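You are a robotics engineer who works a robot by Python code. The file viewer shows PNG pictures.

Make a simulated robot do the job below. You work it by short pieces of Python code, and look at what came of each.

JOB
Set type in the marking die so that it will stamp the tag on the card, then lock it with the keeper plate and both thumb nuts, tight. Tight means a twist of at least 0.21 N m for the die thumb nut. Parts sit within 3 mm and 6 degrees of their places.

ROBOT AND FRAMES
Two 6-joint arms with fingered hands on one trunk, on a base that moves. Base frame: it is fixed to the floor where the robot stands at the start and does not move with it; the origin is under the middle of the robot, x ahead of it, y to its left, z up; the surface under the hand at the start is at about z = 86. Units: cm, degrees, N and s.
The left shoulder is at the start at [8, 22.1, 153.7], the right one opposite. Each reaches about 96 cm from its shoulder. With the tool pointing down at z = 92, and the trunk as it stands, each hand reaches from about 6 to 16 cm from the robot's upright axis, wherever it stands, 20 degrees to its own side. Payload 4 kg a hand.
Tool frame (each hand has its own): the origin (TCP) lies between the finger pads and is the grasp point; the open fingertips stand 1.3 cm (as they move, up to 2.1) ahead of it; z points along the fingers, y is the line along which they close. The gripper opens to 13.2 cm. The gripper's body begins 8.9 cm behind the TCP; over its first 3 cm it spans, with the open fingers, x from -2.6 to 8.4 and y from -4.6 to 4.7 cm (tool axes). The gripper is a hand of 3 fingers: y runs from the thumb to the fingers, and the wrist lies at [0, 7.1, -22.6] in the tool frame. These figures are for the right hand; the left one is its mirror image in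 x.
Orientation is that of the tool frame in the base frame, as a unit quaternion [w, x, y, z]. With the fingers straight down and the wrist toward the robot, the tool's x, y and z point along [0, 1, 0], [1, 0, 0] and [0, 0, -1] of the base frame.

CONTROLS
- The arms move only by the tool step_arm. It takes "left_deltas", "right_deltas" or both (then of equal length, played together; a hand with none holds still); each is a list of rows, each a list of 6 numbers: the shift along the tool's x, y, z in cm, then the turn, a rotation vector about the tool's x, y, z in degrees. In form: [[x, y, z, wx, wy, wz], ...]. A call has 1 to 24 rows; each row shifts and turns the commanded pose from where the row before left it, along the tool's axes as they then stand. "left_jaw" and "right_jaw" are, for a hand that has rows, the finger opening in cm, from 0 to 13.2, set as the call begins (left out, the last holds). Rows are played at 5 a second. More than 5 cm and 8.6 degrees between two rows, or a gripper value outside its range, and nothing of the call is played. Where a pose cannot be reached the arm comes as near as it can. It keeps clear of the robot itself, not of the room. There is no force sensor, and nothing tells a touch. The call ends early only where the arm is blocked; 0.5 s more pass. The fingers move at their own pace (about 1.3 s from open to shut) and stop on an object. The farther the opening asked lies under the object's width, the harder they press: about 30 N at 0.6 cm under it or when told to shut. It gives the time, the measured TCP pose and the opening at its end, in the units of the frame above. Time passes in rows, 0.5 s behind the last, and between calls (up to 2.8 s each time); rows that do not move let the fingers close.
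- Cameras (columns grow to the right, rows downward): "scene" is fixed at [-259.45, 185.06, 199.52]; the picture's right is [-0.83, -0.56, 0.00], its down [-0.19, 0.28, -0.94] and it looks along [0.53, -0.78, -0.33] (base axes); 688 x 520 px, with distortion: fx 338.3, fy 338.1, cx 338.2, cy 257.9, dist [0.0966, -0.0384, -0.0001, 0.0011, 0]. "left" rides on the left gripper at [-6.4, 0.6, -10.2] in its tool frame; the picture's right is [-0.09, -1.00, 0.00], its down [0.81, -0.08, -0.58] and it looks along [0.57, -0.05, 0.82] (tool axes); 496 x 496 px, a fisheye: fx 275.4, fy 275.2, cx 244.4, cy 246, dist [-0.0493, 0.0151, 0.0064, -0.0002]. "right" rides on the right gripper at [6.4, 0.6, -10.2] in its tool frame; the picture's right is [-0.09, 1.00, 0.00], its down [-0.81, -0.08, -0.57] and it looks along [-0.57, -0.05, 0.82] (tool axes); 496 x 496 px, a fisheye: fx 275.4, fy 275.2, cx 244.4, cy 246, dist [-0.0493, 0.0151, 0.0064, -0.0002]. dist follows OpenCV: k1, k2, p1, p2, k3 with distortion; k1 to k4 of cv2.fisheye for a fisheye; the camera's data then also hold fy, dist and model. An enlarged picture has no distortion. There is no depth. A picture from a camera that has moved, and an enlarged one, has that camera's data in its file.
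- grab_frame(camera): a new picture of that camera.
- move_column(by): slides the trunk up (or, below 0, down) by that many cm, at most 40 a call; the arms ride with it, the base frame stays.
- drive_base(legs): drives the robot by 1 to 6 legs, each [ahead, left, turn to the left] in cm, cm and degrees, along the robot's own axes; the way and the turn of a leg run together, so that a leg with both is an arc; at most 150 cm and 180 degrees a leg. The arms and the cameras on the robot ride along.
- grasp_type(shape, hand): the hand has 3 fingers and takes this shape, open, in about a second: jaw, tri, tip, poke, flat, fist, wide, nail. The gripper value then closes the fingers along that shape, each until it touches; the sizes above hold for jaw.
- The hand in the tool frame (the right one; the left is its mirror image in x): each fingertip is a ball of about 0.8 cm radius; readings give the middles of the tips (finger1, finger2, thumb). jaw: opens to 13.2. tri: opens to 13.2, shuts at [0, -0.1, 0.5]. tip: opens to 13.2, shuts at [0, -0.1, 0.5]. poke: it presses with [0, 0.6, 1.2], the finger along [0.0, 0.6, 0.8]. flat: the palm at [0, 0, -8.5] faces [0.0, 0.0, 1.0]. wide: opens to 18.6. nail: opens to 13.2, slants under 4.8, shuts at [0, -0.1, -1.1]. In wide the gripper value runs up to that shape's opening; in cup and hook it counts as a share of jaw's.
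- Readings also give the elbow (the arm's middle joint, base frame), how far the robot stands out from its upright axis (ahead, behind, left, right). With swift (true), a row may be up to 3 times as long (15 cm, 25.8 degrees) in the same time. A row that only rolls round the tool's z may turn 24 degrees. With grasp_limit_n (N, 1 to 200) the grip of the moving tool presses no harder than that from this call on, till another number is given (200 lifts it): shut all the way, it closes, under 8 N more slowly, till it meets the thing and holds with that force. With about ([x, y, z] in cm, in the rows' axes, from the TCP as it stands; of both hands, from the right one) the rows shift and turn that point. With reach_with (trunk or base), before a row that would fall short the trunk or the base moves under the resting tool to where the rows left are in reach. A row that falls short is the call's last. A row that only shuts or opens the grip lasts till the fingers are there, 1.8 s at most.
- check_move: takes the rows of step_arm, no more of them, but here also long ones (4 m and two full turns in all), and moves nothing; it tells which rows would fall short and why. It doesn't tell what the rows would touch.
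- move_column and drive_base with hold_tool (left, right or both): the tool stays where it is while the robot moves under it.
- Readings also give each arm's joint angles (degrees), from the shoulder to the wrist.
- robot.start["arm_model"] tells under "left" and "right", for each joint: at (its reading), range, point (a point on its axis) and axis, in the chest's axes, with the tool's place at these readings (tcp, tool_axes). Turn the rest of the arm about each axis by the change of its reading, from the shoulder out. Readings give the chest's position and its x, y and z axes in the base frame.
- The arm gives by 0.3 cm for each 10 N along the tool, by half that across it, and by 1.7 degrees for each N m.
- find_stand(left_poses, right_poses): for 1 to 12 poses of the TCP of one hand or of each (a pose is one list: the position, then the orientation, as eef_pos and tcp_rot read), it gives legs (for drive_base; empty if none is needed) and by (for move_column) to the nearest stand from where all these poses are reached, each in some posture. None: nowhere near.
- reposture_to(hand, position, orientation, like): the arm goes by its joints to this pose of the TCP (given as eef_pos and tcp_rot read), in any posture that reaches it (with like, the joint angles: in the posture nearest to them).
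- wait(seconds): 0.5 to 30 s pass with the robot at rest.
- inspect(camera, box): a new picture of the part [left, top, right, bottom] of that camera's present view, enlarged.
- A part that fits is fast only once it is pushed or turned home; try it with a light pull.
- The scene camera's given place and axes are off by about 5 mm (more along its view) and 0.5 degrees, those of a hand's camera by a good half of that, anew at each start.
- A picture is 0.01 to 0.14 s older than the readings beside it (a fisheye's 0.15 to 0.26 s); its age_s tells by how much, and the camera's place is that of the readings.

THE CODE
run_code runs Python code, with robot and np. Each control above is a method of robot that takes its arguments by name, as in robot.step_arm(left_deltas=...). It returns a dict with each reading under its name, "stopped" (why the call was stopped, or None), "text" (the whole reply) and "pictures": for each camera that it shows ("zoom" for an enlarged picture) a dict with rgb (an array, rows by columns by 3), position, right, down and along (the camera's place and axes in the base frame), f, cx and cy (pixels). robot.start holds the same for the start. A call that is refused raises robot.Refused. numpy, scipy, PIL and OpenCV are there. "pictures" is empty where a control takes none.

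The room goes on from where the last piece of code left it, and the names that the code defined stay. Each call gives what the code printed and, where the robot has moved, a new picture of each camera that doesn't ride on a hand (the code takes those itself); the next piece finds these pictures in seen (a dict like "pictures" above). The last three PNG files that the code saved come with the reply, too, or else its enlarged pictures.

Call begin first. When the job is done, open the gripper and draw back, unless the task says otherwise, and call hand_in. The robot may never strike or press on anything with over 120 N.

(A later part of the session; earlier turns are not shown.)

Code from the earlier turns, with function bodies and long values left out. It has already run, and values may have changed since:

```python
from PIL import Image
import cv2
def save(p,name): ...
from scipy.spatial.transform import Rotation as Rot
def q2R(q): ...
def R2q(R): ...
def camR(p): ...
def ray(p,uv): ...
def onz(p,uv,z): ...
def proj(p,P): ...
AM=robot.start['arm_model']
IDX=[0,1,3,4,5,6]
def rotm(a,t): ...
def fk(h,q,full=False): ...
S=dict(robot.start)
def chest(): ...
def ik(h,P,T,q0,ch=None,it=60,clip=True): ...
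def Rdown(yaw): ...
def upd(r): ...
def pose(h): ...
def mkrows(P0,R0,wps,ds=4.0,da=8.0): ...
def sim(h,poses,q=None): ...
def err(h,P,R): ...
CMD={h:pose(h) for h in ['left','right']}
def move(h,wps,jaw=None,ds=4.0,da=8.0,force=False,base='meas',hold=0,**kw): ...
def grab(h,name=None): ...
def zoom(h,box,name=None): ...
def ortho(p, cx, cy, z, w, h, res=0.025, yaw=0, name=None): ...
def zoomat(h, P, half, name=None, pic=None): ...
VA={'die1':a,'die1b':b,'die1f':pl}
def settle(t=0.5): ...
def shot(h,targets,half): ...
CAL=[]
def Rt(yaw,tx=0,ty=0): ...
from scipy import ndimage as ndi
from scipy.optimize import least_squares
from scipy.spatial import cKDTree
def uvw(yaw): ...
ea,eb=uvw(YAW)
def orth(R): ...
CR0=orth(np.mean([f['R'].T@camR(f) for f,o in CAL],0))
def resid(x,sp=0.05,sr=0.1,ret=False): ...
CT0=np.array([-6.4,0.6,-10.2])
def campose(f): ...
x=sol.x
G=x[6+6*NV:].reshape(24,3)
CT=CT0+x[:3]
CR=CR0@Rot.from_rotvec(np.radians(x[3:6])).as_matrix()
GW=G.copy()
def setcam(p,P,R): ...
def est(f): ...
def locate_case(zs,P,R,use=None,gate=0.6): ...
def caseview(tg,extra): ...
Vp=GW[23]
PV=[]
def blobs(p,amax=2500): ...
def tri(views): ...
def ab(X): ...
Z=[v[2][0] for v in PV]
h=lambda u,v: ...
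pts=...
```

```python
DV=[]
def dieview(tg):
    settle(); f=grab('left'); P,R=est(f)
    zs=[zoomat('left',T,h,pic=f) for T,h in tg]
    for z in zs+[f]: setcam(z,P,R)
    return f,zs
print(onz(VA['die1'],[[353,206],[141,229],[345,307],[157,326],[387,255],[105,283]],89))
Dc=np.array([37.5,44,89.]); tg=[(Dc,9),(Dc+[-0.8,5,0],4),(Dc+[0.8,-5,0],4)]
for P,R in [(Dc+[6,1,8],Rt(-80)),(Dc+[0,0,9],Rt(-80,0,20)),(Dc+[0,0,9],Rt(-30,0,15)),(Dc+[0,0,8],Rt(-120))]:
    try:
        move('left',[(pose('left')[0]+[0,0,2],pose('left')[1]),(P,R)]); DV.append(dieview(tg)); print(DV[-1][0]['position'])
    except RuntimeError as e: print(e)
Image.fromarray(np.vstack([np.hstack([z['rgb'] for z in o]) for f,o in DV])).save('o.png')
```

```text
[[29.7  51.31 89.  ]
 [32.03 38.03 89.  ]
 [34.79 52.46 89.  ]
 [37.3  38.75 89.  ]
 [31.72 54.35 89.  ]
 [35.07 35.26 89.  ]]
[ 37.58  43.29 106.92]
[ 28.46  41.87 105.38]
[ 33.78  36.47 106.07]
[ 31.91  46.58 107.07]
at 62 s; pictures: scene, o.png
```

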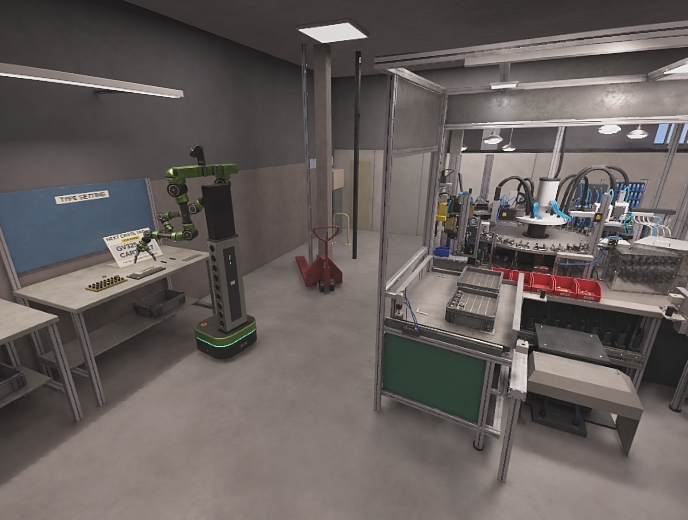

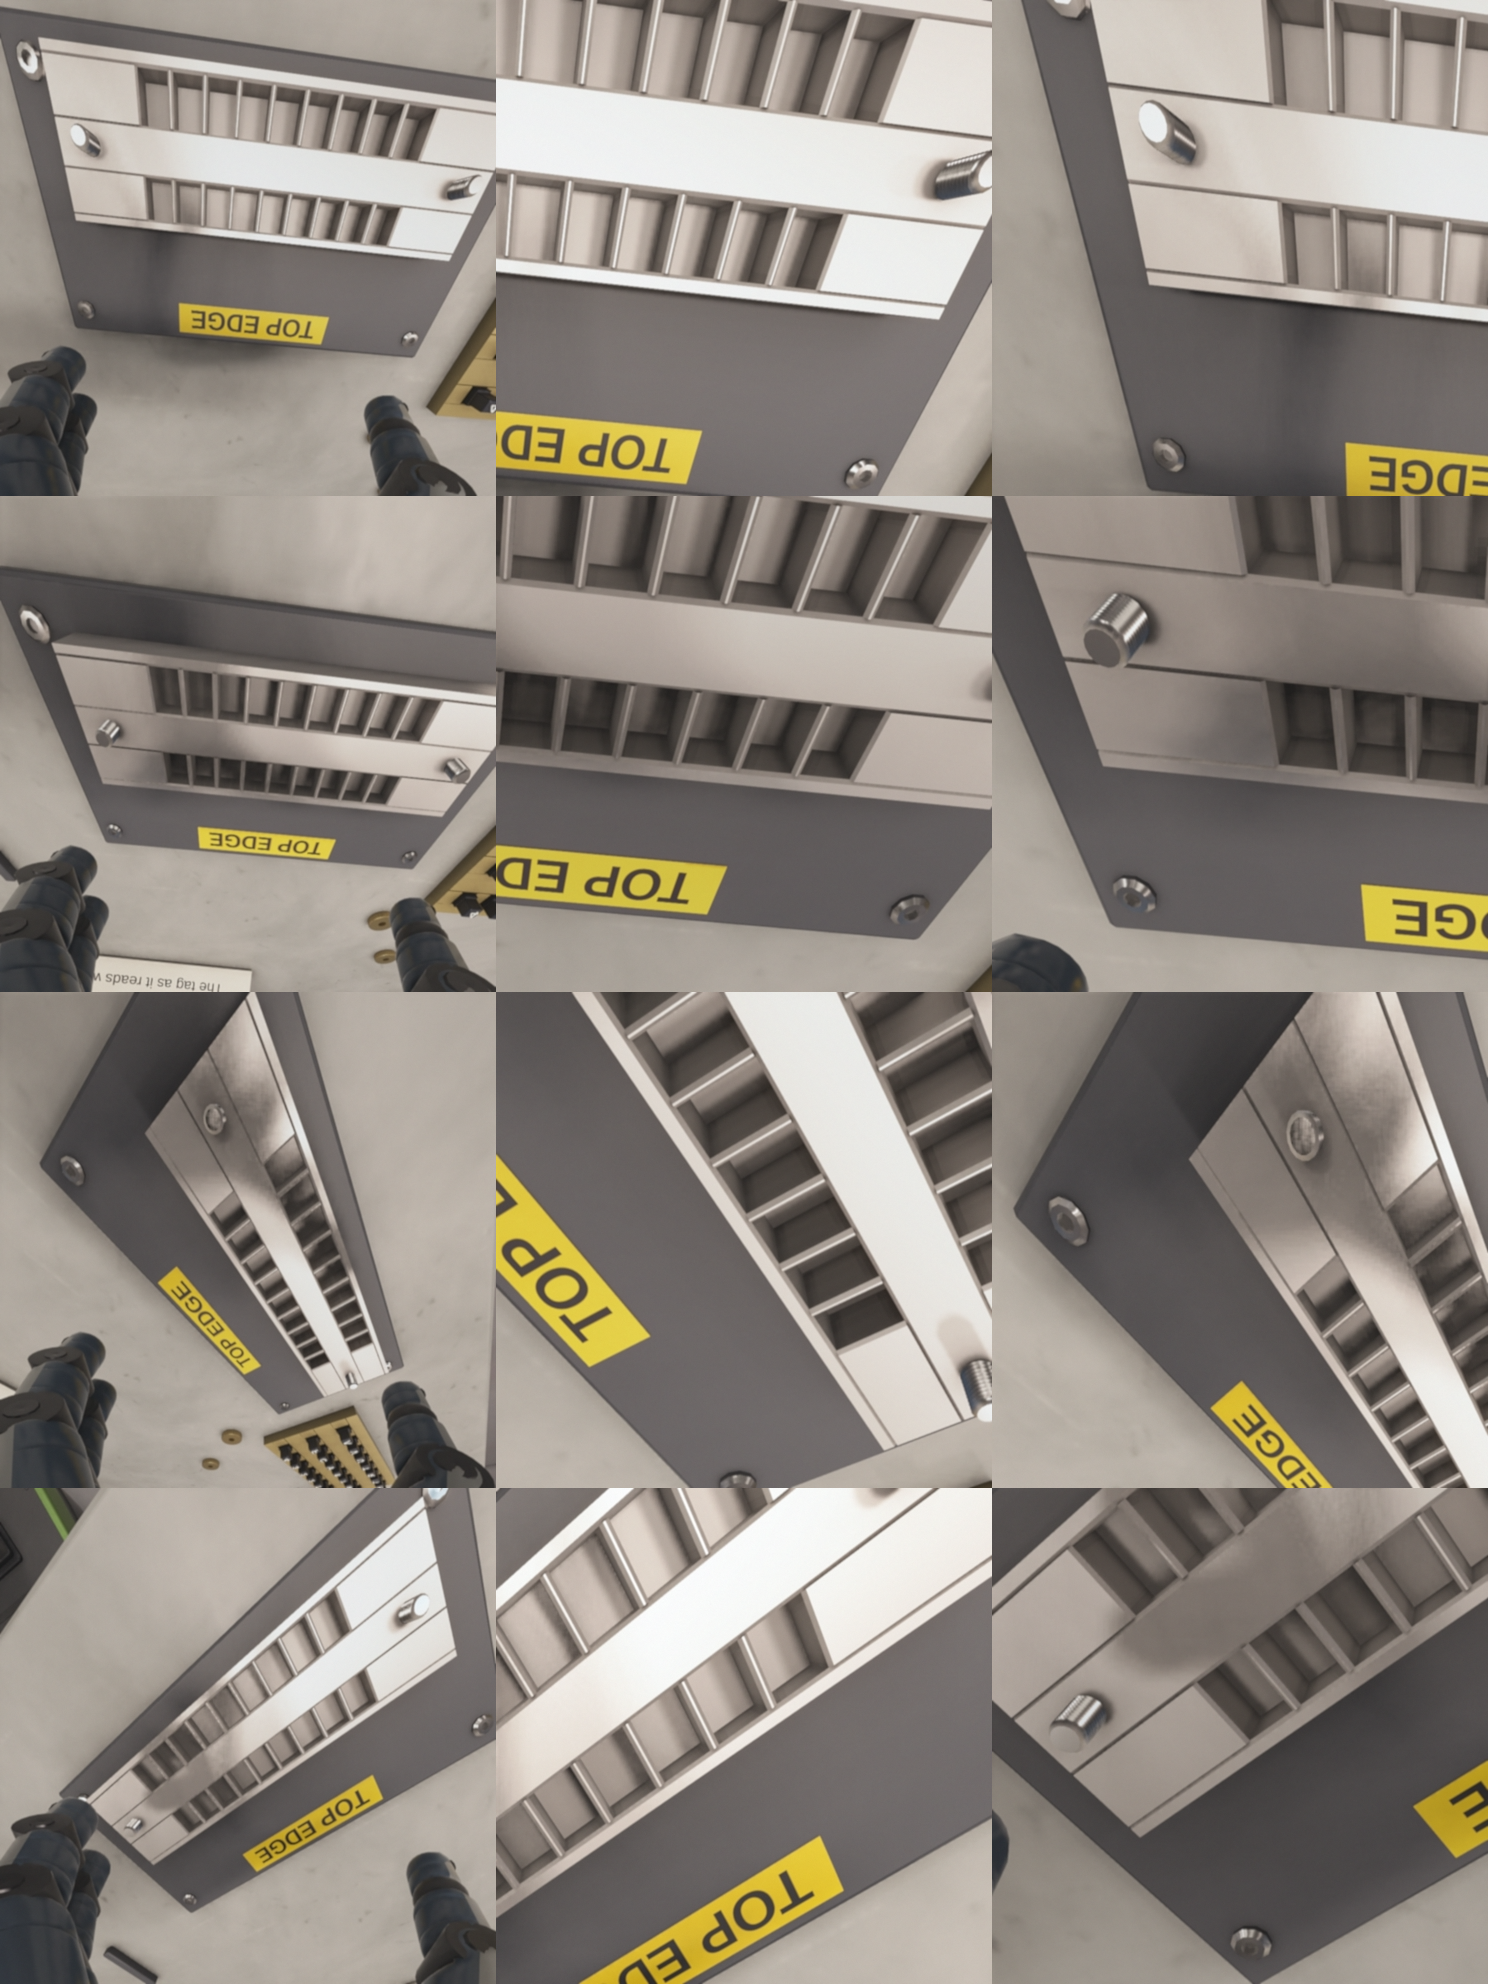

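```python
def D(v,k): return DV[v][1][k]
pts={'Lfar in':[(0,1,347,214),(1,1,394,215),(3,1,309,100),(2,1,408,331)],
'Lfar out':[(0,1,322,290),(1,1,359,286),(3,1,338,176),(2,1,347,361)],
'Rfar in':[(0,2,285,201),(1,2,273,185),(3,2,204,195),(2,2,344,263)],
'Rfar out':[(0,2,293,284),(1,2,288,270),(3,2,260,254),(2,2,304,302)],
'block Rfar':[(0,2,157,285),(1,2,111,270),(2,2,197,167),(3,2,148,349)],
'label':[(0,1,206,431),(1,1,231,370),(2,1,154,344),(3,1,325,347)],
'studR top':[(0,2,161,122),(1,2,113,150),(2,2,310,146),(3,2,74,249)],
'studL top':[(0,0,478,185),(1,0,461,277),(2,0,353,393),(3,0,421,117)]}
TP={}
for k,l in pts.items():
    X,e=tri([(D(v,j),(u,w)) for v,j,u,w in l]); TP[k]=X; print(k,X,ab(X),round(e,3))
d=TP['Lfar in']-TP['Rfar in']; print(np.degrees(np.arctan2(d[1],d[0]))-90,np.linalg.norm(d))
zt=np.mean([TP[k][2] for k in ['Lfar in','Lfar out','Rfar in','Rfar out']]); c0=(TP['studR top']+TP['studL top'])/2
Image.fromarray(np.vstack([ortho(D(v,0),c0[0],c0[1],zt,24,8,0.016,10) for v in (0,1,3)])).save('o.png')
```

```text
Lfar in [33.68 51.78 89.48] [42.16 45.15 89.48] 0.125
Lfar out [35.3  52.07 89.6 ] [43.8  45.15 89.6 ] 0.123
Rfar in [36.01 38.44 89.54] [42.14 31.6  89.54] 0.082
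Rfar out [37.69 38.77 89.52] [43.85 31.63 89.52] 0.085
block Rfar [38.7  35.   89.62] [44.19 27.74 89.62] 0.089
label [40.   51.67 87.19] [48.37 43.94 87.19] 0.073
studR top [35.54 36.   90.96] [41.25 29.28 90.96] 0.083
studL top [32.36 54.04 90.68] [41.26 47.6  90.68] 0.187
9.908630848598094 13.543185689314324
at 62 s; pictures: o.png
```

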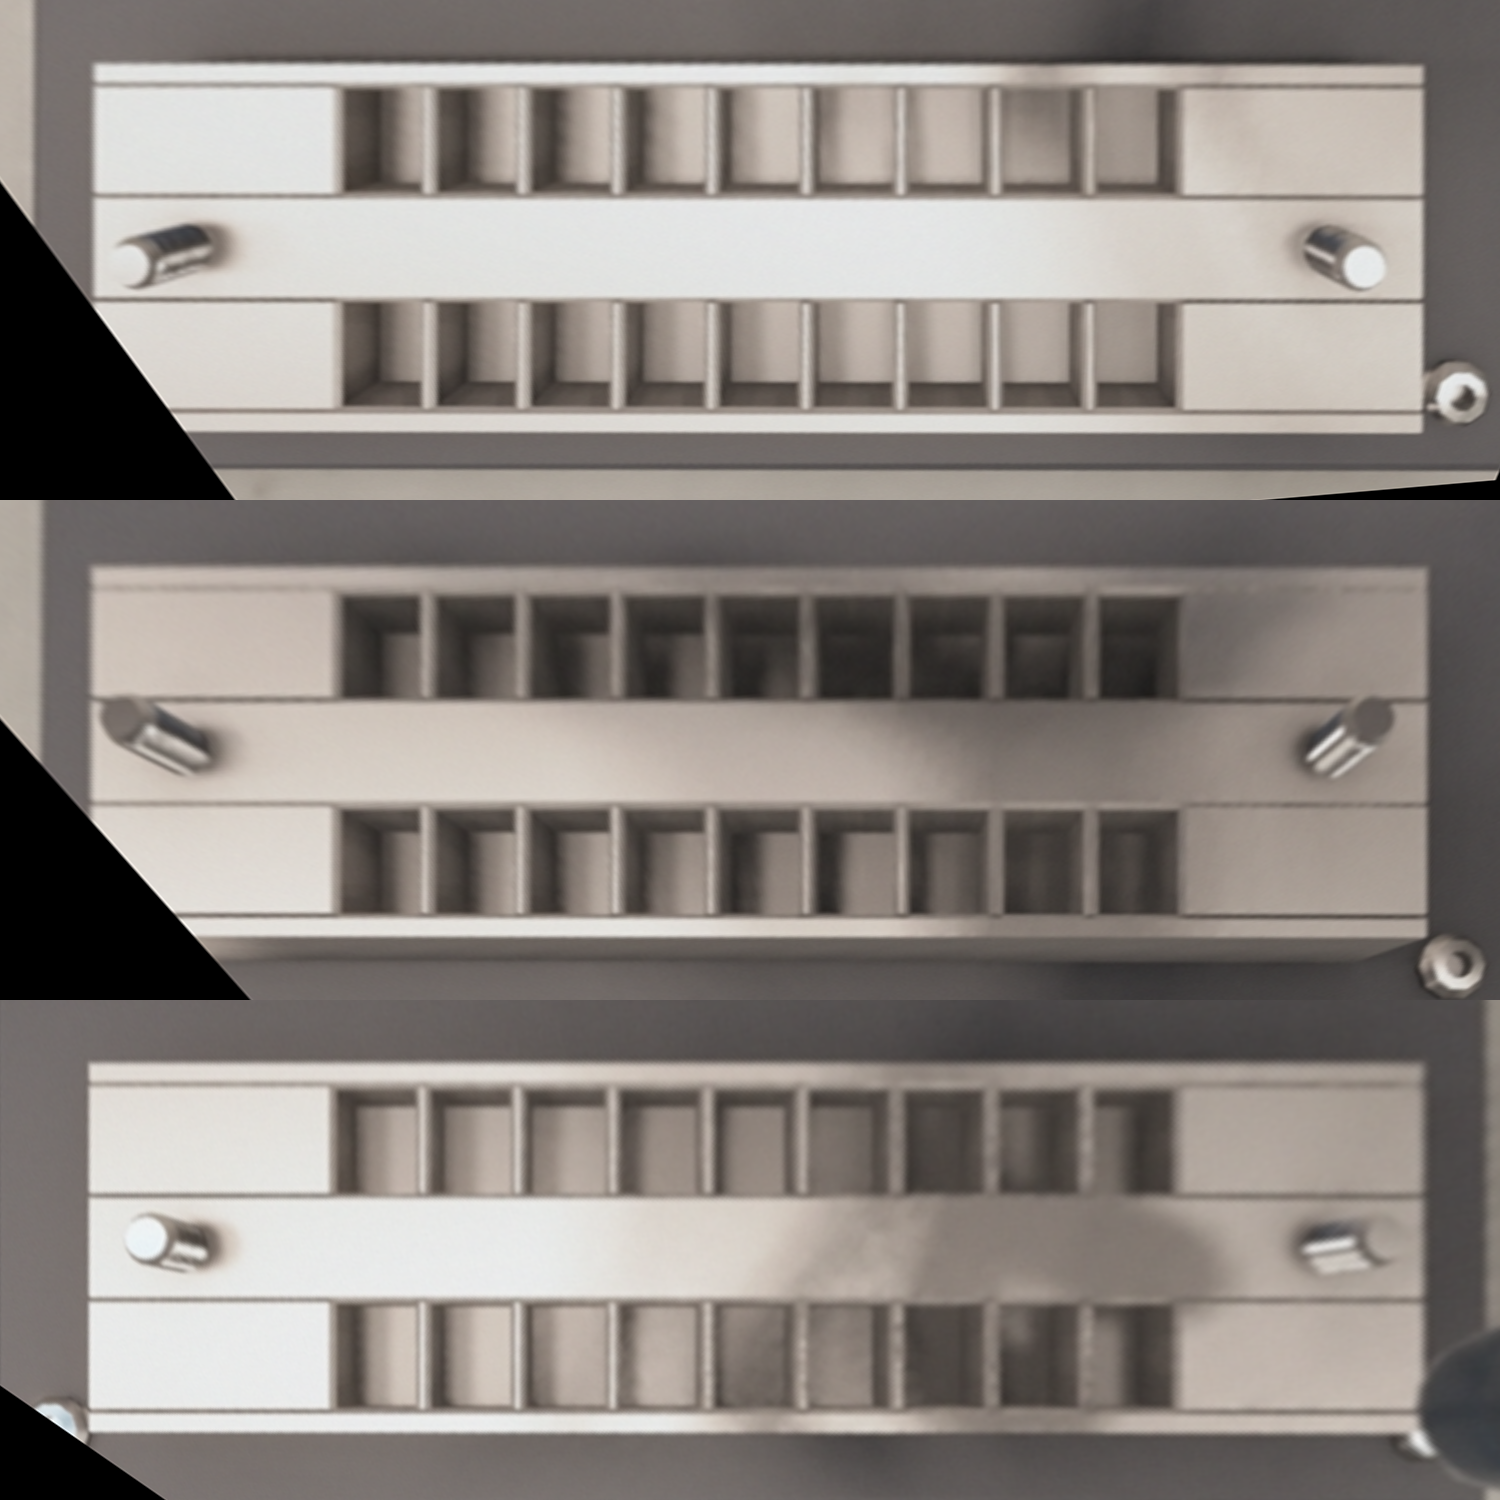

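```python
move('left',[((36,55,99),Rt(-90)),((38,70,96),Rt(-80))])
faces={}
for cols,P in [((5,6,7),(40,69,96)),((3,4),(39,75,96)),((0,1,2),(36,78,97))]:
    move('left',[(P,Rt(-70))])
    ids=[r*8+c for r in range(3) for c in cols]
    f,zs,ex=caseview([GW[8+cols[0]],GW[8+cols[-1]]],[(GW[i],1.3) for i in ids])
    for i,z in zip(ids,ex): faces[i]=z
M=np.vstack([np.hstack([ortho(faces[r*8+c],GW[r*8+c,0],GW[r*8+c,1],89.48,1.8,1.8,0.01,9.9)[:,::-1] for c in range(8)]) for r in range(3)])
Image.fromarray(M).save('o.png')
```

```text
loc 22 0.35 [ 0.06  0.16 -0.11 -0.01  0.02  0.03]
loc 28 0.35 [ 0.06  0.08 -0.1  -0.04  0.06 -0.01]
loc 18 0.21 [ 0.01  0.1  -0.1  -0.01  0.01 -0.04]
at 69 s; pictures: scene, o.png
```

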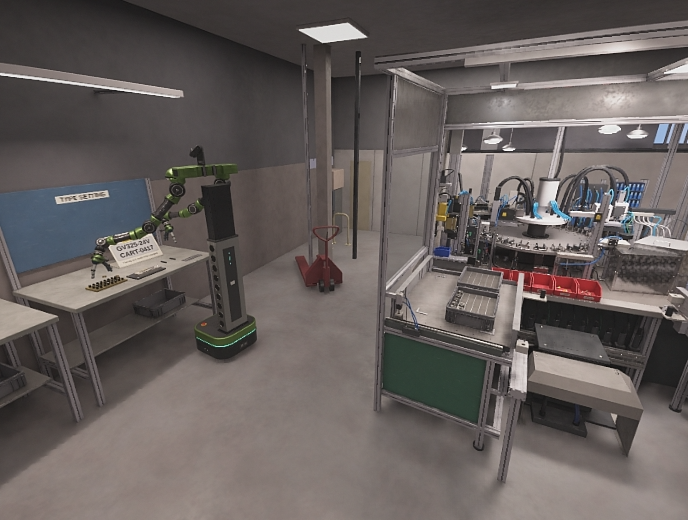

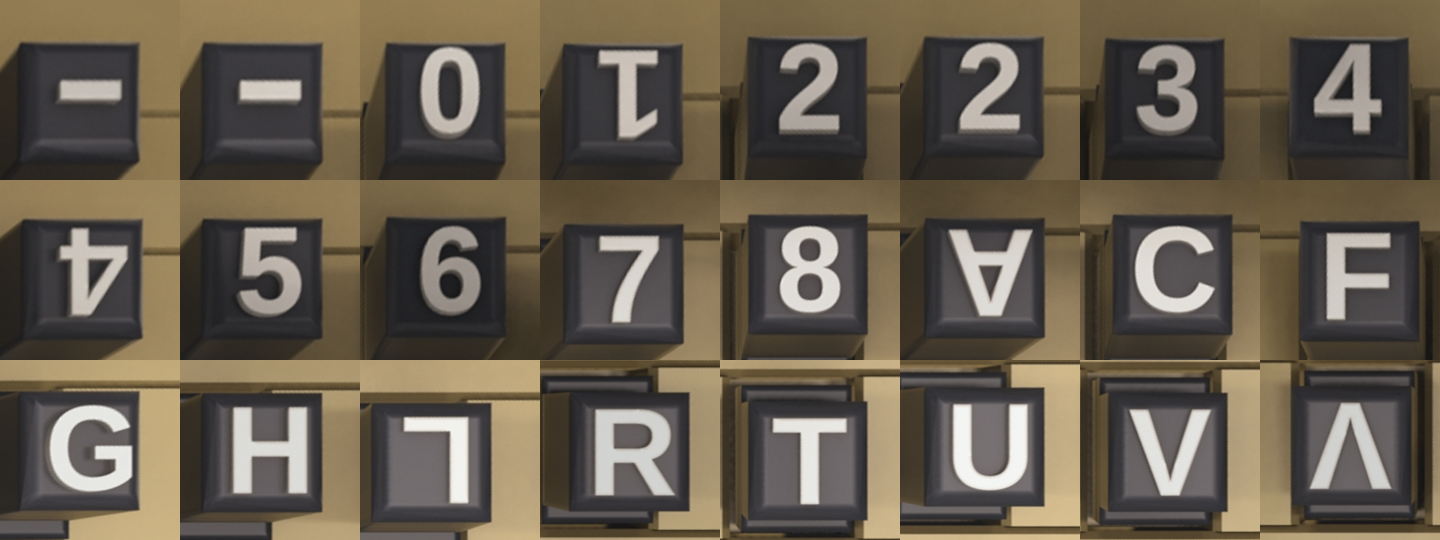

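```python
r=upd(robot.step_arm(left_deltas=[[0]*6]*3,left_jaw=1.8)); settle(1.0); print(S['left_finger_gap'],S['left_fingertips'])
f=grab('left'); z=zoom('left',[90,120,400,400])
def toolplane(p,xp,name=None):
    q=dict(p); setcam(q,np.zeros(3),np.eye(3))
    u,v=np.meshgrid(np.arange(900),np.arange(500)); P=np.stack([np.full(u.shape,xp,float),(u-450)*0.015,-5.5+v*0.015],-1).reshape(-1,3)
    uv=proj(q,P).reshape(500,900,2).astype(np.float32); im=cv2.remap(p['rgb'],uv[...,0],uv[...,1],cv2.INTER_CUBIC)
    for y in range(-6,7): cv2.line(im,(int(450+y/0.015),0),(int(450+y/0.015),499),(255,0,0) if y==0 else (0,160,0),1)
    for zz in range(-5,2): cv2.line(im,(0,int((zz+5.5)/0.015)),(899,int((zz+5.5)/0.015)),(255,0,0) if zz==0 else (0,160,0),1)
    return im
Image.fromarray(np.vstack([toolplane(z,0),toolplane(z,-1.2)])).save('o.png')
```

```text
1.8 [[-1.25, 1.64, 0.56], [1.23, 1.7, 0.48], [-0.03, -1.85, 0.37]]
at 73 s; pictures: scene, o.png
```

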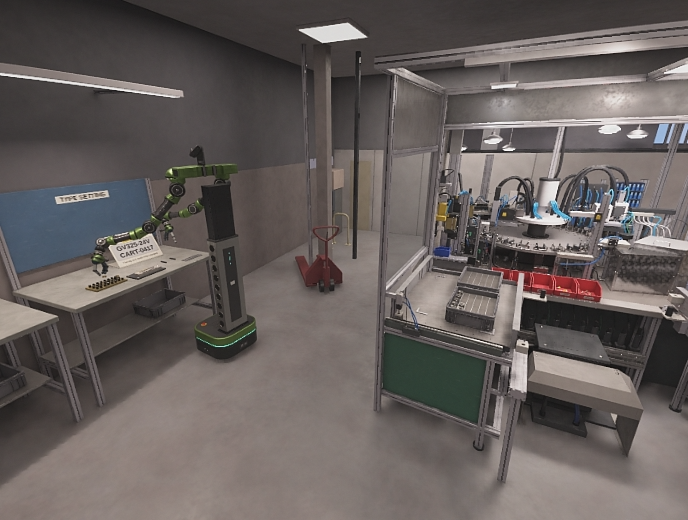

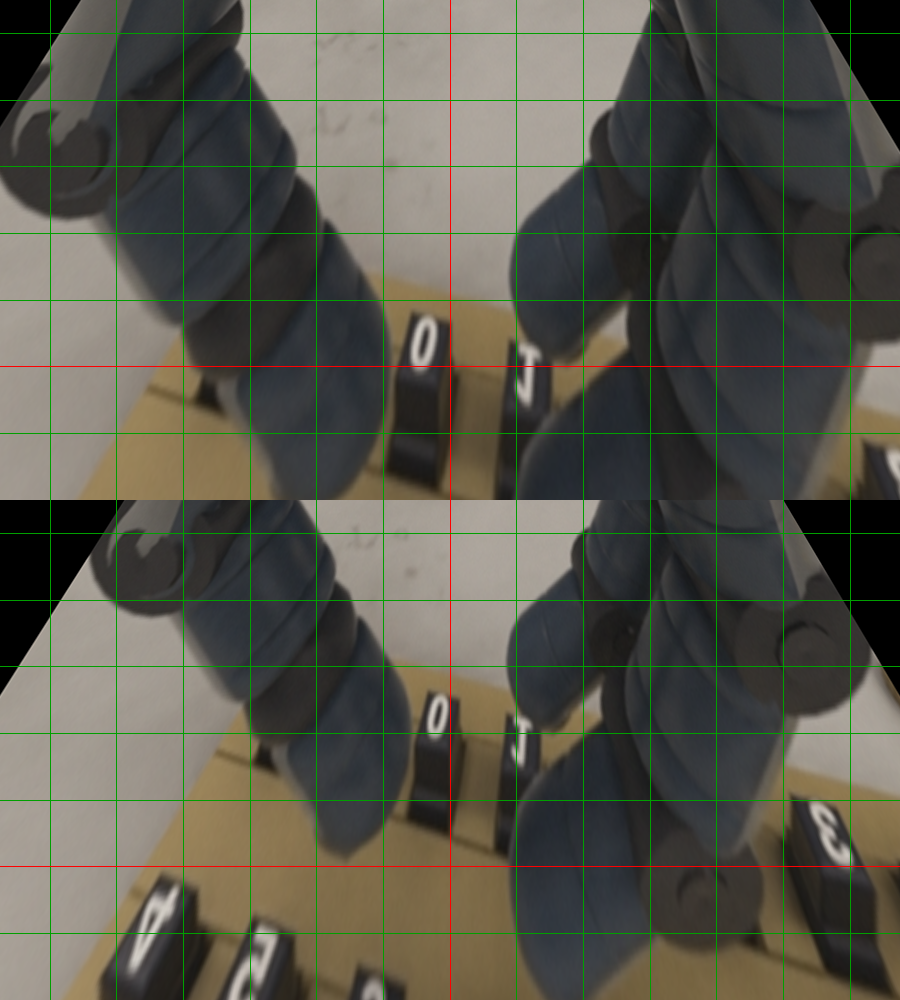

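```python
PH=9.9
ea,eb=uvw(PH); EA=np.r_[ea,0];EB=np.r_[eb,0];EZ=np.array([0,0,1.])
DC=(TP['Lfar in']+TP['Rfar in'])/2-0.87*EA; DC[2]=89.55; print(DC)
RG=np.array(AM['left']['range'])
def seed(h,P,yaw,ch):
    sh=ch[0]+ch[1]@np.array(AM[h]['point'][1]); rad=np.degrees(np.arctan2(*(P-sh)[[1,0]])); rel=(yaw-rad+180)%360-180
    hd=np.degrees(np.arctan2(ch[1][1,0],ch[1][0,0]))
    if h=='left': return [rad-hd,20,0,70,35*np.sin(np.radians(rel)),-85,rel]
    return [-(rad-hd),20,0,70,-35*np.sin(np.radians(rel)),-85,-rel]
def margin(h,P,R,ch):
    yaw=np.degrees(np.arctan2(R[1,1],R[0,1]))
    q,e=ik(h,P,R,seed(h,np.array(P),yaw,ch),ch,it=40,clip=False)
    if e>0.05: return -99,q
    rg=np.array(AM[h]['range'])
    m=np.minimum(q-rg[:,0],rg[:,1]-q); m[3]=min(q[3]-15,m[3]); return m[IDX].min(),q
c,C=chest()
print(margin('left',GW[13],Rdown(-60),(c,C)),margin('left',GW[13],Rdown(190),(c,C)))
def table(name,Ps,R):
    print(name)
    for dz in (0,-6,-12,-18):
        print('  dz',dz,[int(min(margin('left',P,R,(c+EB*s+[0,0,dz],C))[0] for P in Ps)) for s in (-10,-5,0,5,10,15,20,25,30)])
table('die',[DC+a*EA+b*EB+[0,0,zz] for a in(-1.7,1.7) for b in (-6,6) for zz in (1,5.5)],Rdown(190))
for i in (0,16,7,23): table('pick %d'%i,[GW[i],GW[i]+[0,0,4.5]],Rdown(190))
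for i in (3,8,13,23): table('flip %d'%i,[GW[i],GW[i]+[0,0,4.5]],Rdown(10))
```

```text
[33.99 44.96 89.55]
(np.float64(10.076720381689729), array([ 52.75,  37.68,   0.  ,  25.08, -46.33, -55.15, -87.8 ])) (np.float64(19.865021564669448), array([ 64.99,  32.37,   0.  ,  34.87,  42.99, -50.43, 101.71]))
die
  dz 0 [38, 34, 24, 12, -2, 1, 3, -4, 10]
  dz -6 [34, 29, 20, 9, -2, 0, 2, -4, 8]
  dz -12 [25, 20, 17, 7, -3, 0, 1, -5, 6]
  dz -18 [17, 12, 9, 5, -4, -1, 0, -5, 4]
pick 0
  dz 0 [-99, -99, -99, -99, -99, 1, 29, 42, 39]
  dz -6 [-99, -99, -99, -99, 10, 34, 45, 40, 34]
  dz -12 [-99, -99, -99, 4, 34, 41, 40, 35, 30]
  dz -18 [-99, -99, -99, 29, 35, 33, 31, 30, 26]
pick 16
  dz 0 [-99, -99, -99, -99, 10, 34, 41, 45, 46]
  dz -6 [-99, -99, -99, 12, 35, 38, 41, 41, 41]
  dz -12 [-99, -99, -99, 33, 35, 33, 33, 33, 34]
  dz -18 [-99, -99, 27, 30, 27, 25, 25, 25, 25]
pick 7
  dz 0 [-99, -99, 28, 41, 40, 33, 26, 18, 9]
  dz -6 [8, 33, 45, 40, 34, 29, 22, 15, 6]
  dz -12 [33, 41, 40, 35, 30, 25, 19, 12, 5]
  dz -18 [36, 33, 32, 31, 26, 21, 16, 10, 3]
pick 23
  dz 0 [7, 33, 41, 45, 46, 41, 34, 25, 14]
  dz -6 [35, 38, 41, 41, 41, 36, 29, 21, 11]
  dz -12 [35, 33, 33, 33, 34, 31, 25, 18, 9]
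  dz -18 [27, 26, 25, 25, 25, 26, 21, 14, 6]
flip 3
  dz 0 [-99, -99, -99, -99, -99, -99, -99, 2, -2]
  dz -6 [-99, -99, -99, -99, -99, -2, -4, -9, -13]
  dz -12 [-99, -99, -99, -99, -2, -9, -14, -18, -22]
  dz -18 [-99, -99, -99, -3, -11, -17, -22, -27, -31]
flip 8
  dz 0 [-99, -99, -99, -99, -99, -99, -99, -99, 1]
  dz -6 [-99, -99, -99, -99, -99, -99, 1, -4, -9]
  dz -12 [-99, -99, -99, -99, -99, -1, -8, -13, -18]
  dz -18 [-99, -99, -99, -99, -2, -10, -16, -21, -26]
flip 13
  dz 0 [-99, -99, -99, -99, -99, 2, -2, -5, -8]
  dz -6 [-99, -99, -99, 2, -3, -8, -12, -15, -18]
  dz -12 [-99, -99, 0, -7, -12, -17, -21, -25, -27]
  dz -18 [-99, 0, -9, -15, -20, -25, -29, -33, -36]
flip 23
  dz 0 [-99, -99, -99, 3, -1, -4, -7, -10, -12]
  dz -6 [-99, 5, -1, -6, -10, -14, -17, -20, -22]
  dz -12 [3, -4, -10, -15, -19, -23, -26, -29, -31]
  dz -18 [-5, -12, -17, -22, -27, -31, -35, -38, -41]
at 73 s; pictures: none, as the robot has not moved
```

```python
print(S['right_joint angles'],pose('right')[0])
P0,R0=pose('right')
for wps in [[(P0+[0,-2,0],Rt(-10,-8)),((48,-6,100),Rt(-80))],[(P0+[0,-2,0],Rt(-10,8)),((48,-6,100),Rt(-80))],[(P0+[0,-2,0],Rt(30,8)),((42,-1,99),Rt(100))],[(P0+[0,-2,0],Rt(30,-8)),((42,-1,99),Rt(100))]]:
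    rows,poses=mkrows(P0,R0,wps); print(sim('right',poses))
```

```text
[-29.2, 46.1, 0.0, 35.1, 20.4, -115.9, 32.3] [ 56.16   8.77 103.36]
(array([-12.22,   6.09,   0.  ,  91.79,  40.18, -94.63,  96.8 ]), np.float64(0.4920411366989245), np.float64(10.655356523383702))
(array([  -6.21,  124.  ,    0.  ,    2.  ,   83.03,  -89.68, -172.  ]), np.float64(100.27746611946804), np.float64(205.15970941090234))
(array([ -40.37,    7.36,    0.  ,   88.58,  -37.22, -113.75,  -69.62]), np.float64(7.112964483836663), np.float64(18.812935480321073))
(array([ -40.37,    7.37,    0.  ,   88.58,  -37.22, -113.75,  -69.62]), np.float64(5.605695698439622), np.float64(8.620788438942732))
at 73 s; pictures: none, as the robot has not moved
```

```python
def yawof(R): return np.degrees(np.arctan2(-R[0,0],R[1,0]))
def simm(h,poses,q=None):
    q=S[h+'_joint angles'] if q is None else q; worst=0; mx=0; mg=[]; rg=np.array(AM[h]['range'])
    for P,R in poses:
        q2,e=ik(h,P,R,q,it=25); worst=max(worst,e); mx=max(mx,np.abs(q2-q).max()); q=q2
        mg.append(np.minimum(q-rg[:,0],rg[:,1]-q)[IDX].min())
        if e>1: break
    return q,worst,mx,mg
def turnplan(h,P1,y0,y1,P0=None,R0=None,via=None,tilts=(0,-6,-12,-18,-24,-30),mgn=2.0):
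    if P0 is None: P0,R0=pose(h)
    P1=np.array(P1,float); n=max(2,int(np.ceil(abs(y1-y0)/7.5)),int(np.ceil(np.linalg.norm(P1-P0)/3.5)))
    best=None
    for T in tilts:
        wps=[]
        for i in range(1,n+1):
            s=i/n; w=min(1,4*s,4*(1-s)); P=P0+(P1-P0)*s
            if via is not None: P=P+np.array(via)*4*s*(1-s)
            wps.append((P,Rt(y0+(y1-y0)*s,T*w)))
        rows,poses=mkrows(P0,R0,wps,4.5,8.5); q,w,mx,mg=simm(h,poses)
        if w<0.1 and mx<30 and min(mg[2:-1] or [9])>mgn: return wps
    raise RuntimeError('no turn plan %s %s %s %s'%(q,w,mx,np.round(mg)))
def turn(h,P1,y0,y1,via=None,**kw):
    return move(h,turnplan(h,P1,y0,y1,via=via),ds=4.5,da=8.5,**kw)
move('right',[(P0+[0,-1,-1],Rt(0,-8))])
turn('right',(46,-1,98),0,-80); print(S['right_joint angles'])
settle(); fr=grab('right','r.png'); z=zoomat('right',(40.5,-1,86.3),12,'z1.png',fr); KV=[(fr,z)]
```

```text
clock: 74.1
left_eef_pos: [36.15, 77.78, 96.96]
left_tcp_rot: [0.0, 0.985, 0.175, 0.001]
left_finger_gap: 1.8
left_shape: tip
left_fingertips: [[-1.25, 1.64, 0.56], [1.23, 1.7, 0.48], [-0.03, -1.85, 0.37]]
left_joint angles: [58.3, 34.7, 0.0, 44.9, -36.4, -57.8, -114.1]
left_elbow: [20.6, 42.98, 130.08]
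right_eef_pos: [56.09, 8.64, 103.12]
right_tcp_rot: [0.012, 0.706, 0.708, 0.012]
right_finger_gap: 13.21
right_shape: jaw
right_fingertips: [[1.21, 7.42, 0.5], [-1.21, 7.37, 0.44], [0.01, -7.52, 0.4]]
right_joint angles: [-29.3, 43.5, 0.0, 39.7, 19.7, -116.0, 32.7]
right_elbow: [32.96, -8.02, 133.8]
right hand out of reach, approached as far as the arm can: row 1 (row 1: joint 5 at its end (1 is at the shoulder); short by 0.4 cm and 2.0 degrees)
right joints allow a turn about the tool's z of: [140.0, 0.0]
trunk travel left (down, up): [-83.7, 0.3]
robot x, y, heading: [-0.02, -0.22, -0.2]
stands out: [69.1, 29.0, 84.0, 31.5]
chest position: [0.54, 0.45, 158.45]
chest axes: [[1.0, 0.0, -0.0028], [0.0, 1.0, -0.0023], [0.0028, 0.0023, 1.0]]
Traceback (most recent call last):
  File "code27", line 25, in <module>
    move('right',[(P0+[0,-1,-1],Rt(0,-8))])
    ~~~~^^^^^^^^^^^^^^^^^^^^^^^^^^^^^^^^^^^
  File "code6", line 15, in move
    print(r['text']); CMD[h]=pose(h); raise RuntimeError('move short')
                                      ^^^^^^^^^^^^^^^^^^^^^^^^^^^^^^^^
RuntimeError: move short
at 74 s; pictures: scene
```

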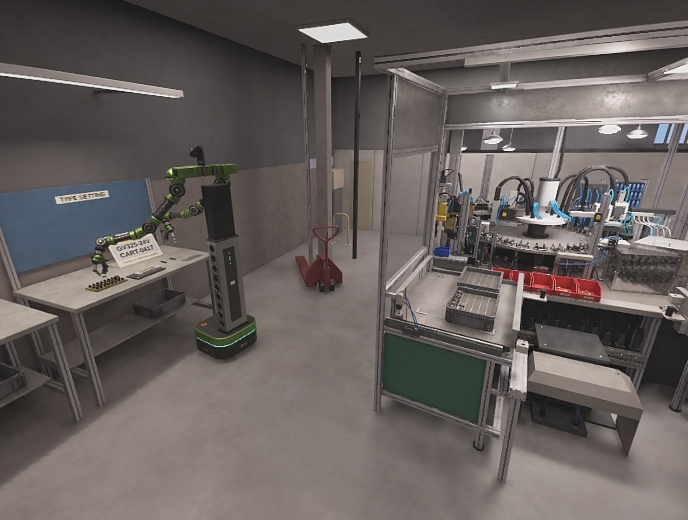

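```python
def fkw(h,q,ch=None):
    c,C=ch if ch is not None else chest(); p,t=fk(h,q); return c+C@p,orth(C@t)
def ikpos(h,P,q0):
    c,C=chest(); Pc=C.T@(P-c); q=np.array(q0,float)
    for k in range(40):
        p,t,ax,pts=fk(h,q,True); e=Pc-p
        if np.linalg.norm(e)<0.01: break
        J=np.cross(ax[:3],p-pts[:3]).T; dq=np.linalg.solve(J.T@J+0.5*np.eye(3),J.T@e); n=np.abs(dq).max()
        if n>0.2: dq*=0.2/n
        q[IDX[:3]]+=np.degrees(dq)
    return q,np.linalg.norm(e)
def jplan(h,P1,R1,via=(0,0,0),q1=None,p5=108):
    P0,R0=pose(h); P1=np.array(P1,float); q0,e=ik(h,P0,R0,S[h+'_joint angles'],clip=False)
    if q1 is None:
        m,q1=margin(h,P1,R1,chest())
        if m<0: raise RuntimeError('goal margin %s %s'%(m,q1))
    n=max(2,int(np.ceil(np.abs(q1-q0)[4:].max()/7)),int(np.ceil(np.linalg.norm(P1-P0)/3.5))); wps=[]; q=q0.copy(); qs=[]
    for i in range(1,n):
        s=i/n; qq=q.copy(); qq[4:]=(q0+(q1-q0)*s)[4:]; qq[5]=max(qq[5],-p5)
        q,e=ikpos(h,P0+(P1-P0)*s+np.array(via)*min(1,4*s,4*(1-s)),qq)
        if e>0.1 or q[3]<8: raise RuntimeError('jplan pos %d %s %s'%(i,q,e))
        wps.append(fkw(h,q)); qs.append(q)
    wps.append((P1,R1)); return wps,q1
def tiltmax(wps): return max(np.degrees(np.arccos(min(1,-R[2,2]))) for P,R in wps)
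def jmove(h,P1,R1,via=(0,0,0),**kw):
    wps,q1=jplan(h,P1,R1,via); return move(h,wps,ds=4.8,da=8.5,**kw)
wps,q1=jplan('right',(47,-1,99),Rt(-80)); print(q1,tiltmax(wps),len(wps))
move('right',wps,ds=4.8,da=8.5,force=True); print(S['right_joint angles'])
settle(); fr=grab('right','r.png'); z=zoomat('right',(40.5,-1,86.3),12,'z1.png',fr); KV=[(fr,z)]
```

```text
Traceback (most recent call last):
  File "code28", line 28, in <module>
    wps,q1=jplan('right',(47,-1,99),Rt(-80)); print(q1,tiltmax(wps),len(wps))
           ~~~~~^^^^^^^^^^^^^^^^^^^^^^^^^^^^
  File "code28", line 22, in jplan
    if e>0.1 or q[3]<8: raise RuntimeError('jplan pos %d %s %s'%(i,q,e))
                        ^^^^^^^^^^^^^^^^^^^^^^^^^^^^^^^^^^^^^^^^^^^^^^^^
RuntimeError: jplan pos 5 [ -26.51   55.28    0.      7.92   29.45 -101.97   66.55] 0.00022792850409409843
at 74 s; pictures: none, as the robot has not moved
```

```python
wps,q1=jplan('right',(47,-1,99),Rt(-80),via=(-5,-2,1),p5=112); print(q1,tiltmax(wps),len(wps))
move('right',wps,ds=4.8,da=8.5,force=True); print(S['right_joint angles'])
settle(); fr=grab('right','r.png'); z=zoomat('right',(40.5,-1,86.3),12,'z1.png',fr); KV=[(fr,z)]
```

```text
Traceback (most recent call last):
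  File "code29", line 2, in <module>
    wps,q1=jplan('right',(47,-1,99),Rt(-80),via=(-5,-2,1),p5=112); print(q1,tiltmax(wps),len(wps))
           ~~~~~^^^^^^^^^^^^^^^^^^^^^^^^^^^^^^^^^^^^^^^^^^^^^^^^^
  File "code28", line 22, in jplan
    if e>0.1 or q[3]<8: raise RuntimeError('jplan pos %d %s %s'%(i,q,e))
                        ^^^^^^^^^^^^^^^^^^^^^^^^^^^^^^^^^^^^^^^^^^^^^^^^
RuntimeError: jplan pos 2 [ -29.14   59.29    0.      2.28   23.43 -109.82   45.93] 0.0019060554564069028
at 74 s; pictures: none, as the robot has not moved
```

```python
def jplan(h,P1,R1,via=(0,0,0),q1=None,p5=111):
    P0,R0=pose(h); P1=np.array(P1,float); q0,e=ik(h,P0,R0,S[h+'_joint angles'],clip=False)
    if q1 is None:
        m,q1=margin(h,P1,R1,chest())
        if m<0: raise RuntimeError('goal margin %s %s'%(m,q1))
    n=max(2,int(np.ceil(np.abs(q1-q0)[4:].max()/7)),int(np.ceil(np.linalg.norm(P1-P0)/3.5))); wps=[]
    for i in range(1,n):
        s=i/n; qq=q0+(q1-q0)*s; qq[5]=max(qq[5],-p5); qq[3]=max(qq[3],75); qq[1]=min(qq[1],20)
        q,e=ikpos(h,P0+(P1-P0)*s+np.array(via)*min(1,4*s,4*(1-s)),qq)
        if e>0.1 or q[3]<8: raise RuntimeError('jplan pos %d %s %s'%(i,q,e))
        wps.append(fkw(h,q))
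    wps.append((P1,R1)); return wps,q1
wps,q1=jplan('right',(47,-1,99),Rt(-80),via=(-2,-1,1)); print(q1,tiltmax(wps),len(wps))
print(simm('right',mkrows(*pose('right'),wps,4.8,8.5)[1]))
move('right',wps,ds=4.8,da=8.5); print(S['right_joint angles'])
settle(); fr=grab('right','r.png'); z=zoomat('right',(40.5,-1,86.3),12,'z1.png',fr); KV=[(fr,z)]
```

```text
[-19.11   6.66   0.    89.44  39.47 -88.88 100.91] 20.36193039031429 10
(array([-19.11,   6.66,   0.  ,  89.44,  39.47, -88.88, 100.91]), np.float64(0.6038662941044503), np.float64(14.443283561390835), [np.float64(0.0), np.float64(0.6693551433108951), np.float64(3.9978615838791143), np.float64(5.178438533926453), np.float64(7.796002554805511), np.float64(10.413854933471526), np.float64(13.03128924323319), np.float64(15.648721585299242), np.float64(16.93200171466323), np.float64(18.266734770218818), np.float64(19.555251468468626), np.float64(20.884195593767146), np.float64(22.171707962290824), np.float64(23.501665910760437), np.float64(24.788954335088846), np.float64(26.117790260888043)])
Traceback (most recent call last):
  File "code30", line 16, in <module>
    move('right',wps,ds=4.8,da=8.5); print(S['right_joint angles'])
    ~~~~^^^^^^^^^^^^^^^^^^^^^^^^^^^
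  File "code6", line 8, in move
    if (w>0.3 or mx>30) and not force: raise RuntimeError('sim fails %s %s %s'%(q,w,mx))
                                       ^^^^^^^^^^^^^^^^^^^^^^^^^^^^^^^^^^^^^^^^^^^^^^^^^
RuntimeError: sim fails [-19.11   6.66   0.    89.44  39.47 -88.88 100.91] 0.603866294104446 14.443283561390842
at 74 s; pictures: none, as the robot has not moved
```

```python
P0,R0=pose('right'); q0,e=ik('right',P0,R0,S['right_joint angles'],clip=False); q0[5]=-110; q0[3]+=3
w0=fkw('right',q0); print(w0[0])
move('right',[w0],force=True)
wps,q1=jplan('right',(47,-1,99),Rt(-80),via=(-2,-1,1)); print(q1,tiltmax(wps),len(wps))
move('right',wps,ds=4.8,da=8.5); print(S['right_joint angles'])
settle(); fr=grab('right','r.png'); z=zoomat('right',(40.5,-1,86.3),12,'z1.png',fr); KV=[(fr,z)]
```

```text
[ 59.23  10.45 104.34]
[-19.1    6.68   0.    89.4   39.46 -88.89 100.9 ] 23.41902228637868 10
[-19.0, 6.3, 0.0, 90.2, 39.5, -89.3, 101.3]
at 80 s; pictures: scene, r.png, z1.png
```

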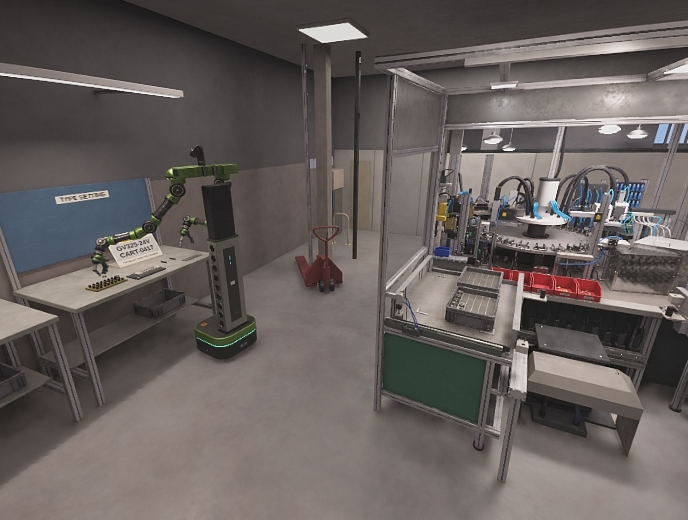

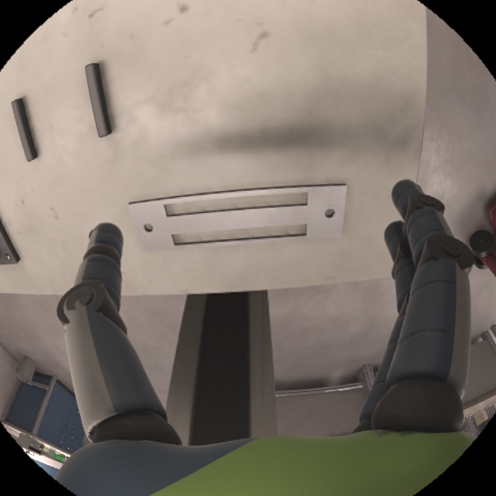

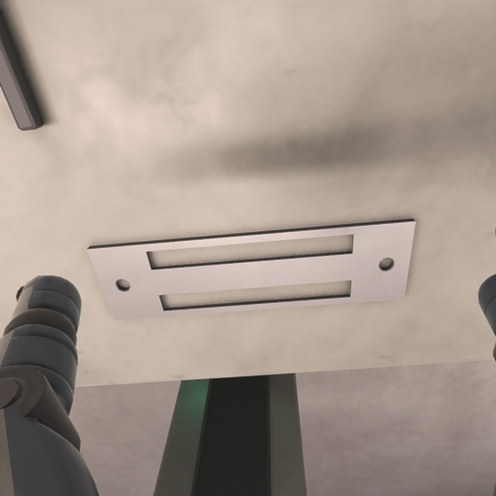

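```python
move('right',[((42,-12,108),Rt(-95)),((30,-30,120),Rt(-140,0,0))]); print(S['right_joint angles'])
move('left',[((34,60,99),Rt(-70))])
wps,q1=jplan('left',GW[14]+[0,0,6],Rdown(PH+180),via=(-2,-3,3)); print(q1,tiltmax(wps),len(wps))
move('left',wps,ds=4.8,da=8.5); print(S['left_joint angles'],err('left',*CMD['left']))
settle(); f=grab('left','l.png')
```

```text
Traceback (most recent call last):
  File "code32", line 2, in <module>
    move('right',[((42,-12,108),Rt(-95)),((30,-30,120),Rt(-140,0,0))]); print(S['right_joint angles'])
    ~~~~^^^^^^^^^^^^^^^^^^^^^^^^^^^^^^^^^^^^^^^^^^^^^^^^^^^^^^^^^^^^^^
  File "code6", line 8, in move
    if (w>0.3 or mx>30) and not force: raise RuntimeError('sim fails %s %s %s'%(q,w,mx))
                                       ^^^^^^^^^^^^^^^^^^^^^^^^^^^^^^^^^^^^^^^^^^^^^^^^^
RuntimeError: sim fails [  36.61  -15.38    0.    147.     43.75 -115.    129.56] 1.5048323352611679 7.781288859977092
at 80 s; pictures: none, as the robot has not moved
```

```python
def qpath(h,q1,step=6):
    P0,R0=pose(h); q0,e=ik(h,P0,R0,S[h+'_joint angles'],clip=False); q1=np.array(q1,float)
    n=max(1,int(np.ceil(np.abs(q1-q0).max()/step))); return [fkw(h,q0+(q1-q0)*i/n) for i in range(1,n+1)]
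QPARK=[12,-8,0,132,35,-90,101]
wps=qpath('right',QPARK); print([np.round(w[0],1) for w in wps],tiltmax(wps))
move('right',wps,ds=4.8,da=8.5); print(S['right_joint angles'],S['right_elbow'],S['stands out'])
move('left',[((34,60,99),Rt(-70))])
wps,q1=jplan('left',GW[14]+[0,0,6],Rdown(PH+180),via=(-2,-3,3)); print(q1,tiltmax(wps),len(wps))
move('left',wps,ds=4.8,da=8.5); print(S['left_joint angles'],err('left',*CMD['left']))
settle(); f=grab('left','l.png')
```

```text
[array([ 48.5,  -4.1, 100.9]), array([ 49.6,  -7.1, 102.9]), array([ 50.3, -10.2, 105. ]), array([ 50.7, -13.3, 107.3]), array([ 50.7, -16.5, 109.6]), array([ 50.3, -19.5, 111.9]), array([ 49.6, -22.5, 114.4]), array([ 48.5, -25.4, 116.9])] 27.362068293765937
[12.4, -9.0, 0.0, 133.6, 35.5, -90.2, 101.0] [6.15, -21.84, 121.06] [52.6, 29.0, 84.0, 33.8]
[ 63.04  22.45   0.    61.67  35.33 -62.55 116.26] 60.57890591430611 34
[63.5, 21.6, 0.0, 63.6, 35.1, -63.8, 116.3] (array([-0.11,  0.21,  0.24]), array([-0.09,  0.07, -0.24]))
at 95 s; pictures: scene, l.png
```

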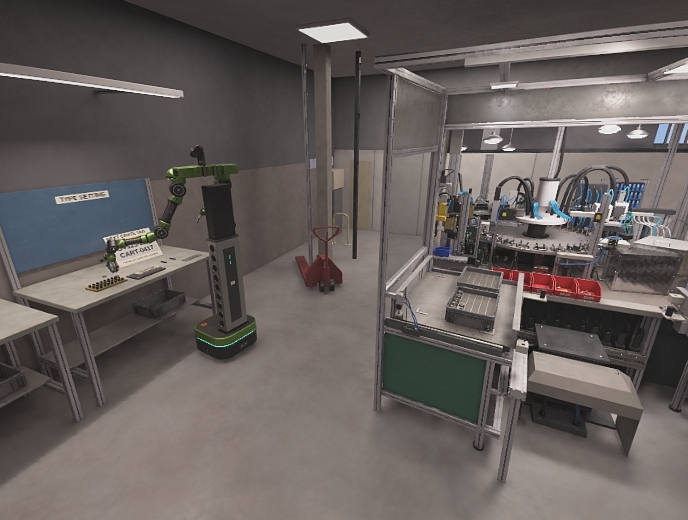

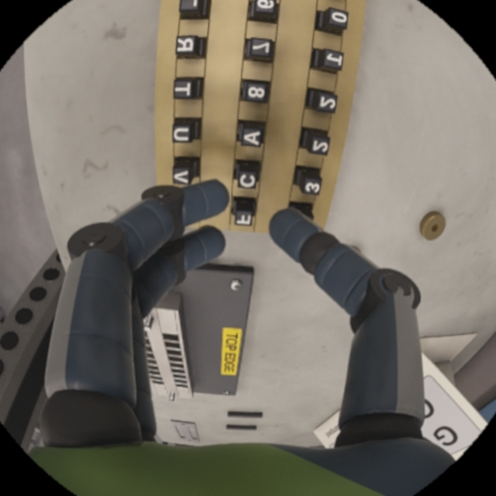

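```python
CAL2=[]
def calshot():
    settle(); f=grab('left'); P,R=est(f)
    zs=[zoomat('left',T,5,pic=f) for T in (GW[14],GW[11],GW[9])]
    CAL2.append((P,R,zs))
calshot()
for P,R in [((37,70,93.5),Rt(190)),((36,68,100),Rt(190)),((37,72,96),Rt(150)),((35,70,96),Rt(170,0,20)),((36,69,97),Rt(190,15,0)),((36,69,96),Rt(120))]:
    try: move('left',[(P,R)]); calshot()
    except RuntimeError as e: print(e)
move('left',[(GW[14]+[0,0,6],Rdown(PH+180))])
VIEWS=[((f['P']+f['Pr'])/2,orth(f['R']+orth(f['Rr'])),o) for f,o in CAL]+CAL2
obs=[]; T=cKDTree(GW[:,:2])
for vi,(P,R,o) in enumerate(VIEWS):
    for z in o:
        setcam(z,P,R); b=blobs(z)
        if not len(b): continue
        d,i=T.query(onz(z,b,GW[0,2])[:,:2])
        for k in range(len(d)):
            if d[k]<0.7: obs.append((vi,i[k],(b[k,0]-z['cx'])/z['f'],(b[k,1]-z['cy'])/z['f']))
obs=np.array(obs); NV=len(VIEWS); print(len(obs),NV)
def resid(x,sp=0.06,sr=0.05,ret=False):
    ct=CT0+x[:3]; cr=CR0@Rot.from_rotvec(np.radians(x[3:6])).as_matrix()
    dv=x[6:6+6*NV].reshape(NV,6); G=x[6+6*NV:].reshape(24,3); out=[]
    for v in range(NV):
        P,R,_=VIEWS[v]; R=Rot.from_rotvec(np.radians(dv[v,3:])).as_matrix()@R; P=P+dv[v,:3]
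        o=obs[obs[:,0]==v]; c=(G[o[:,1].astype(int)]-(P+R@ct))@(R@cr)
        out.append(((c[:,:2]/c[:,2:]-o[:,2:])/np.sqrt(1+(o[:,2:]**2).sum(1))[:,None]).ravel()/0.0003)
    if ret: return out
    return np.r_[np.concatenate(out),(dv[:,:3]/sp).ravel(),(dv[:,3:]/sr).ravel(),x[:3]/0.3,x[3:6]/0.3,(G[:,2]-G[:,2].mean())/0.003]
x0=np.r_[CT-CT0,x[3:6],np.zeros(6*NV),GW.ravel()]
sol=least_squares(resid,x0,loss='soft_l1'); x=sol.x
print('mount',x[:6]); print(np.round(x[6:6+6*NV].reshape(NV,6),3)); G=x[6+6*NV:].reshape(24,3); print(G[:,2].mean())
print([round(float(np.std(o)),2) for o in resid(x,ret=True)])
print((G[:,:2]@ea).reshape(3,8)); print((G[:,:2]@eb).reshape(3,8))
cov=np.linalg.inv(sol.jac.T@sol.jac); print(np.sqrt(np.diag(cov))[:6], np.sqrt(np.diag(cov))[-3:])
```

```text
sim fails [ 69.22  46.64   0.    19.19  43.01 -79.83  94.8 ] 1.3465268433920796 11.25072181983014
440 12
mount [ 0.28  0.03  0.15 -0.17 -0.29  0.08]
[[ 0.   -0.09  0.05  0.01  0.01 -0.02]
 [-0.02  0.03  0.07  0.05 -0.03 -0.04]
 [-0.06 -0.05  0.03 -0.03  0.1  -0.02]
 [ 0.    0.13 -0.06  0.03  0.02  0.01]
 [-0.01  0.01  0.05  0.02 -0.07  0.02]
 [ 0.07 -0.02  0.04  0.01  0.01  0.13]
 [ 0.02 -0.02 -0.08  0.04  0.09  0.01]
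 [ 0.03 -0.02 -0.01  0.06  0.08  0.03]
 [ 0.01  0.11 -0.05  0.01 -0.   -0.07]
 [-0.01  0.   -0.01 -0.06  0.07 -0.03]
 [-0.04  0.02  0.   -0.05 -0.01 -0.01]
 [ 0.01 -0.03 -0.05 -0.01  0.01  0.04]]
89.58778384416445
[0.4, 0.48, 0.6, 0.42, 0.45, 0.57, 0.65, 1.0, 2.05, 5.89, 1.24, 0.79]
[[53.48 53.48 53.48 53.53 53.46 53.46 53.47 53.46]
 [49.28 49.28 49.26 49.36 49.26 49.3  49.26 49.33]
 [45.03 45.05 45.15 45.08 45.17 45.02 45.07 45.01]]
[[78.33 75.52 72.71 69.92 67.1  64.28 61.5  58.68]
 [78.3  75.52 72.71 69.91 67.09 64.28 61.42 58.57]
 [78.34 75.52 72.85 69.85 67.09 64.28 61.46 58.65]]
[0.04 0.03 0.18 0.02 0.09 0.12] [0.03 0.04 0.17]
at 108 s; pictures: scene, 240_zoom.png, 241_zoom.png, 242_zoom.png
```

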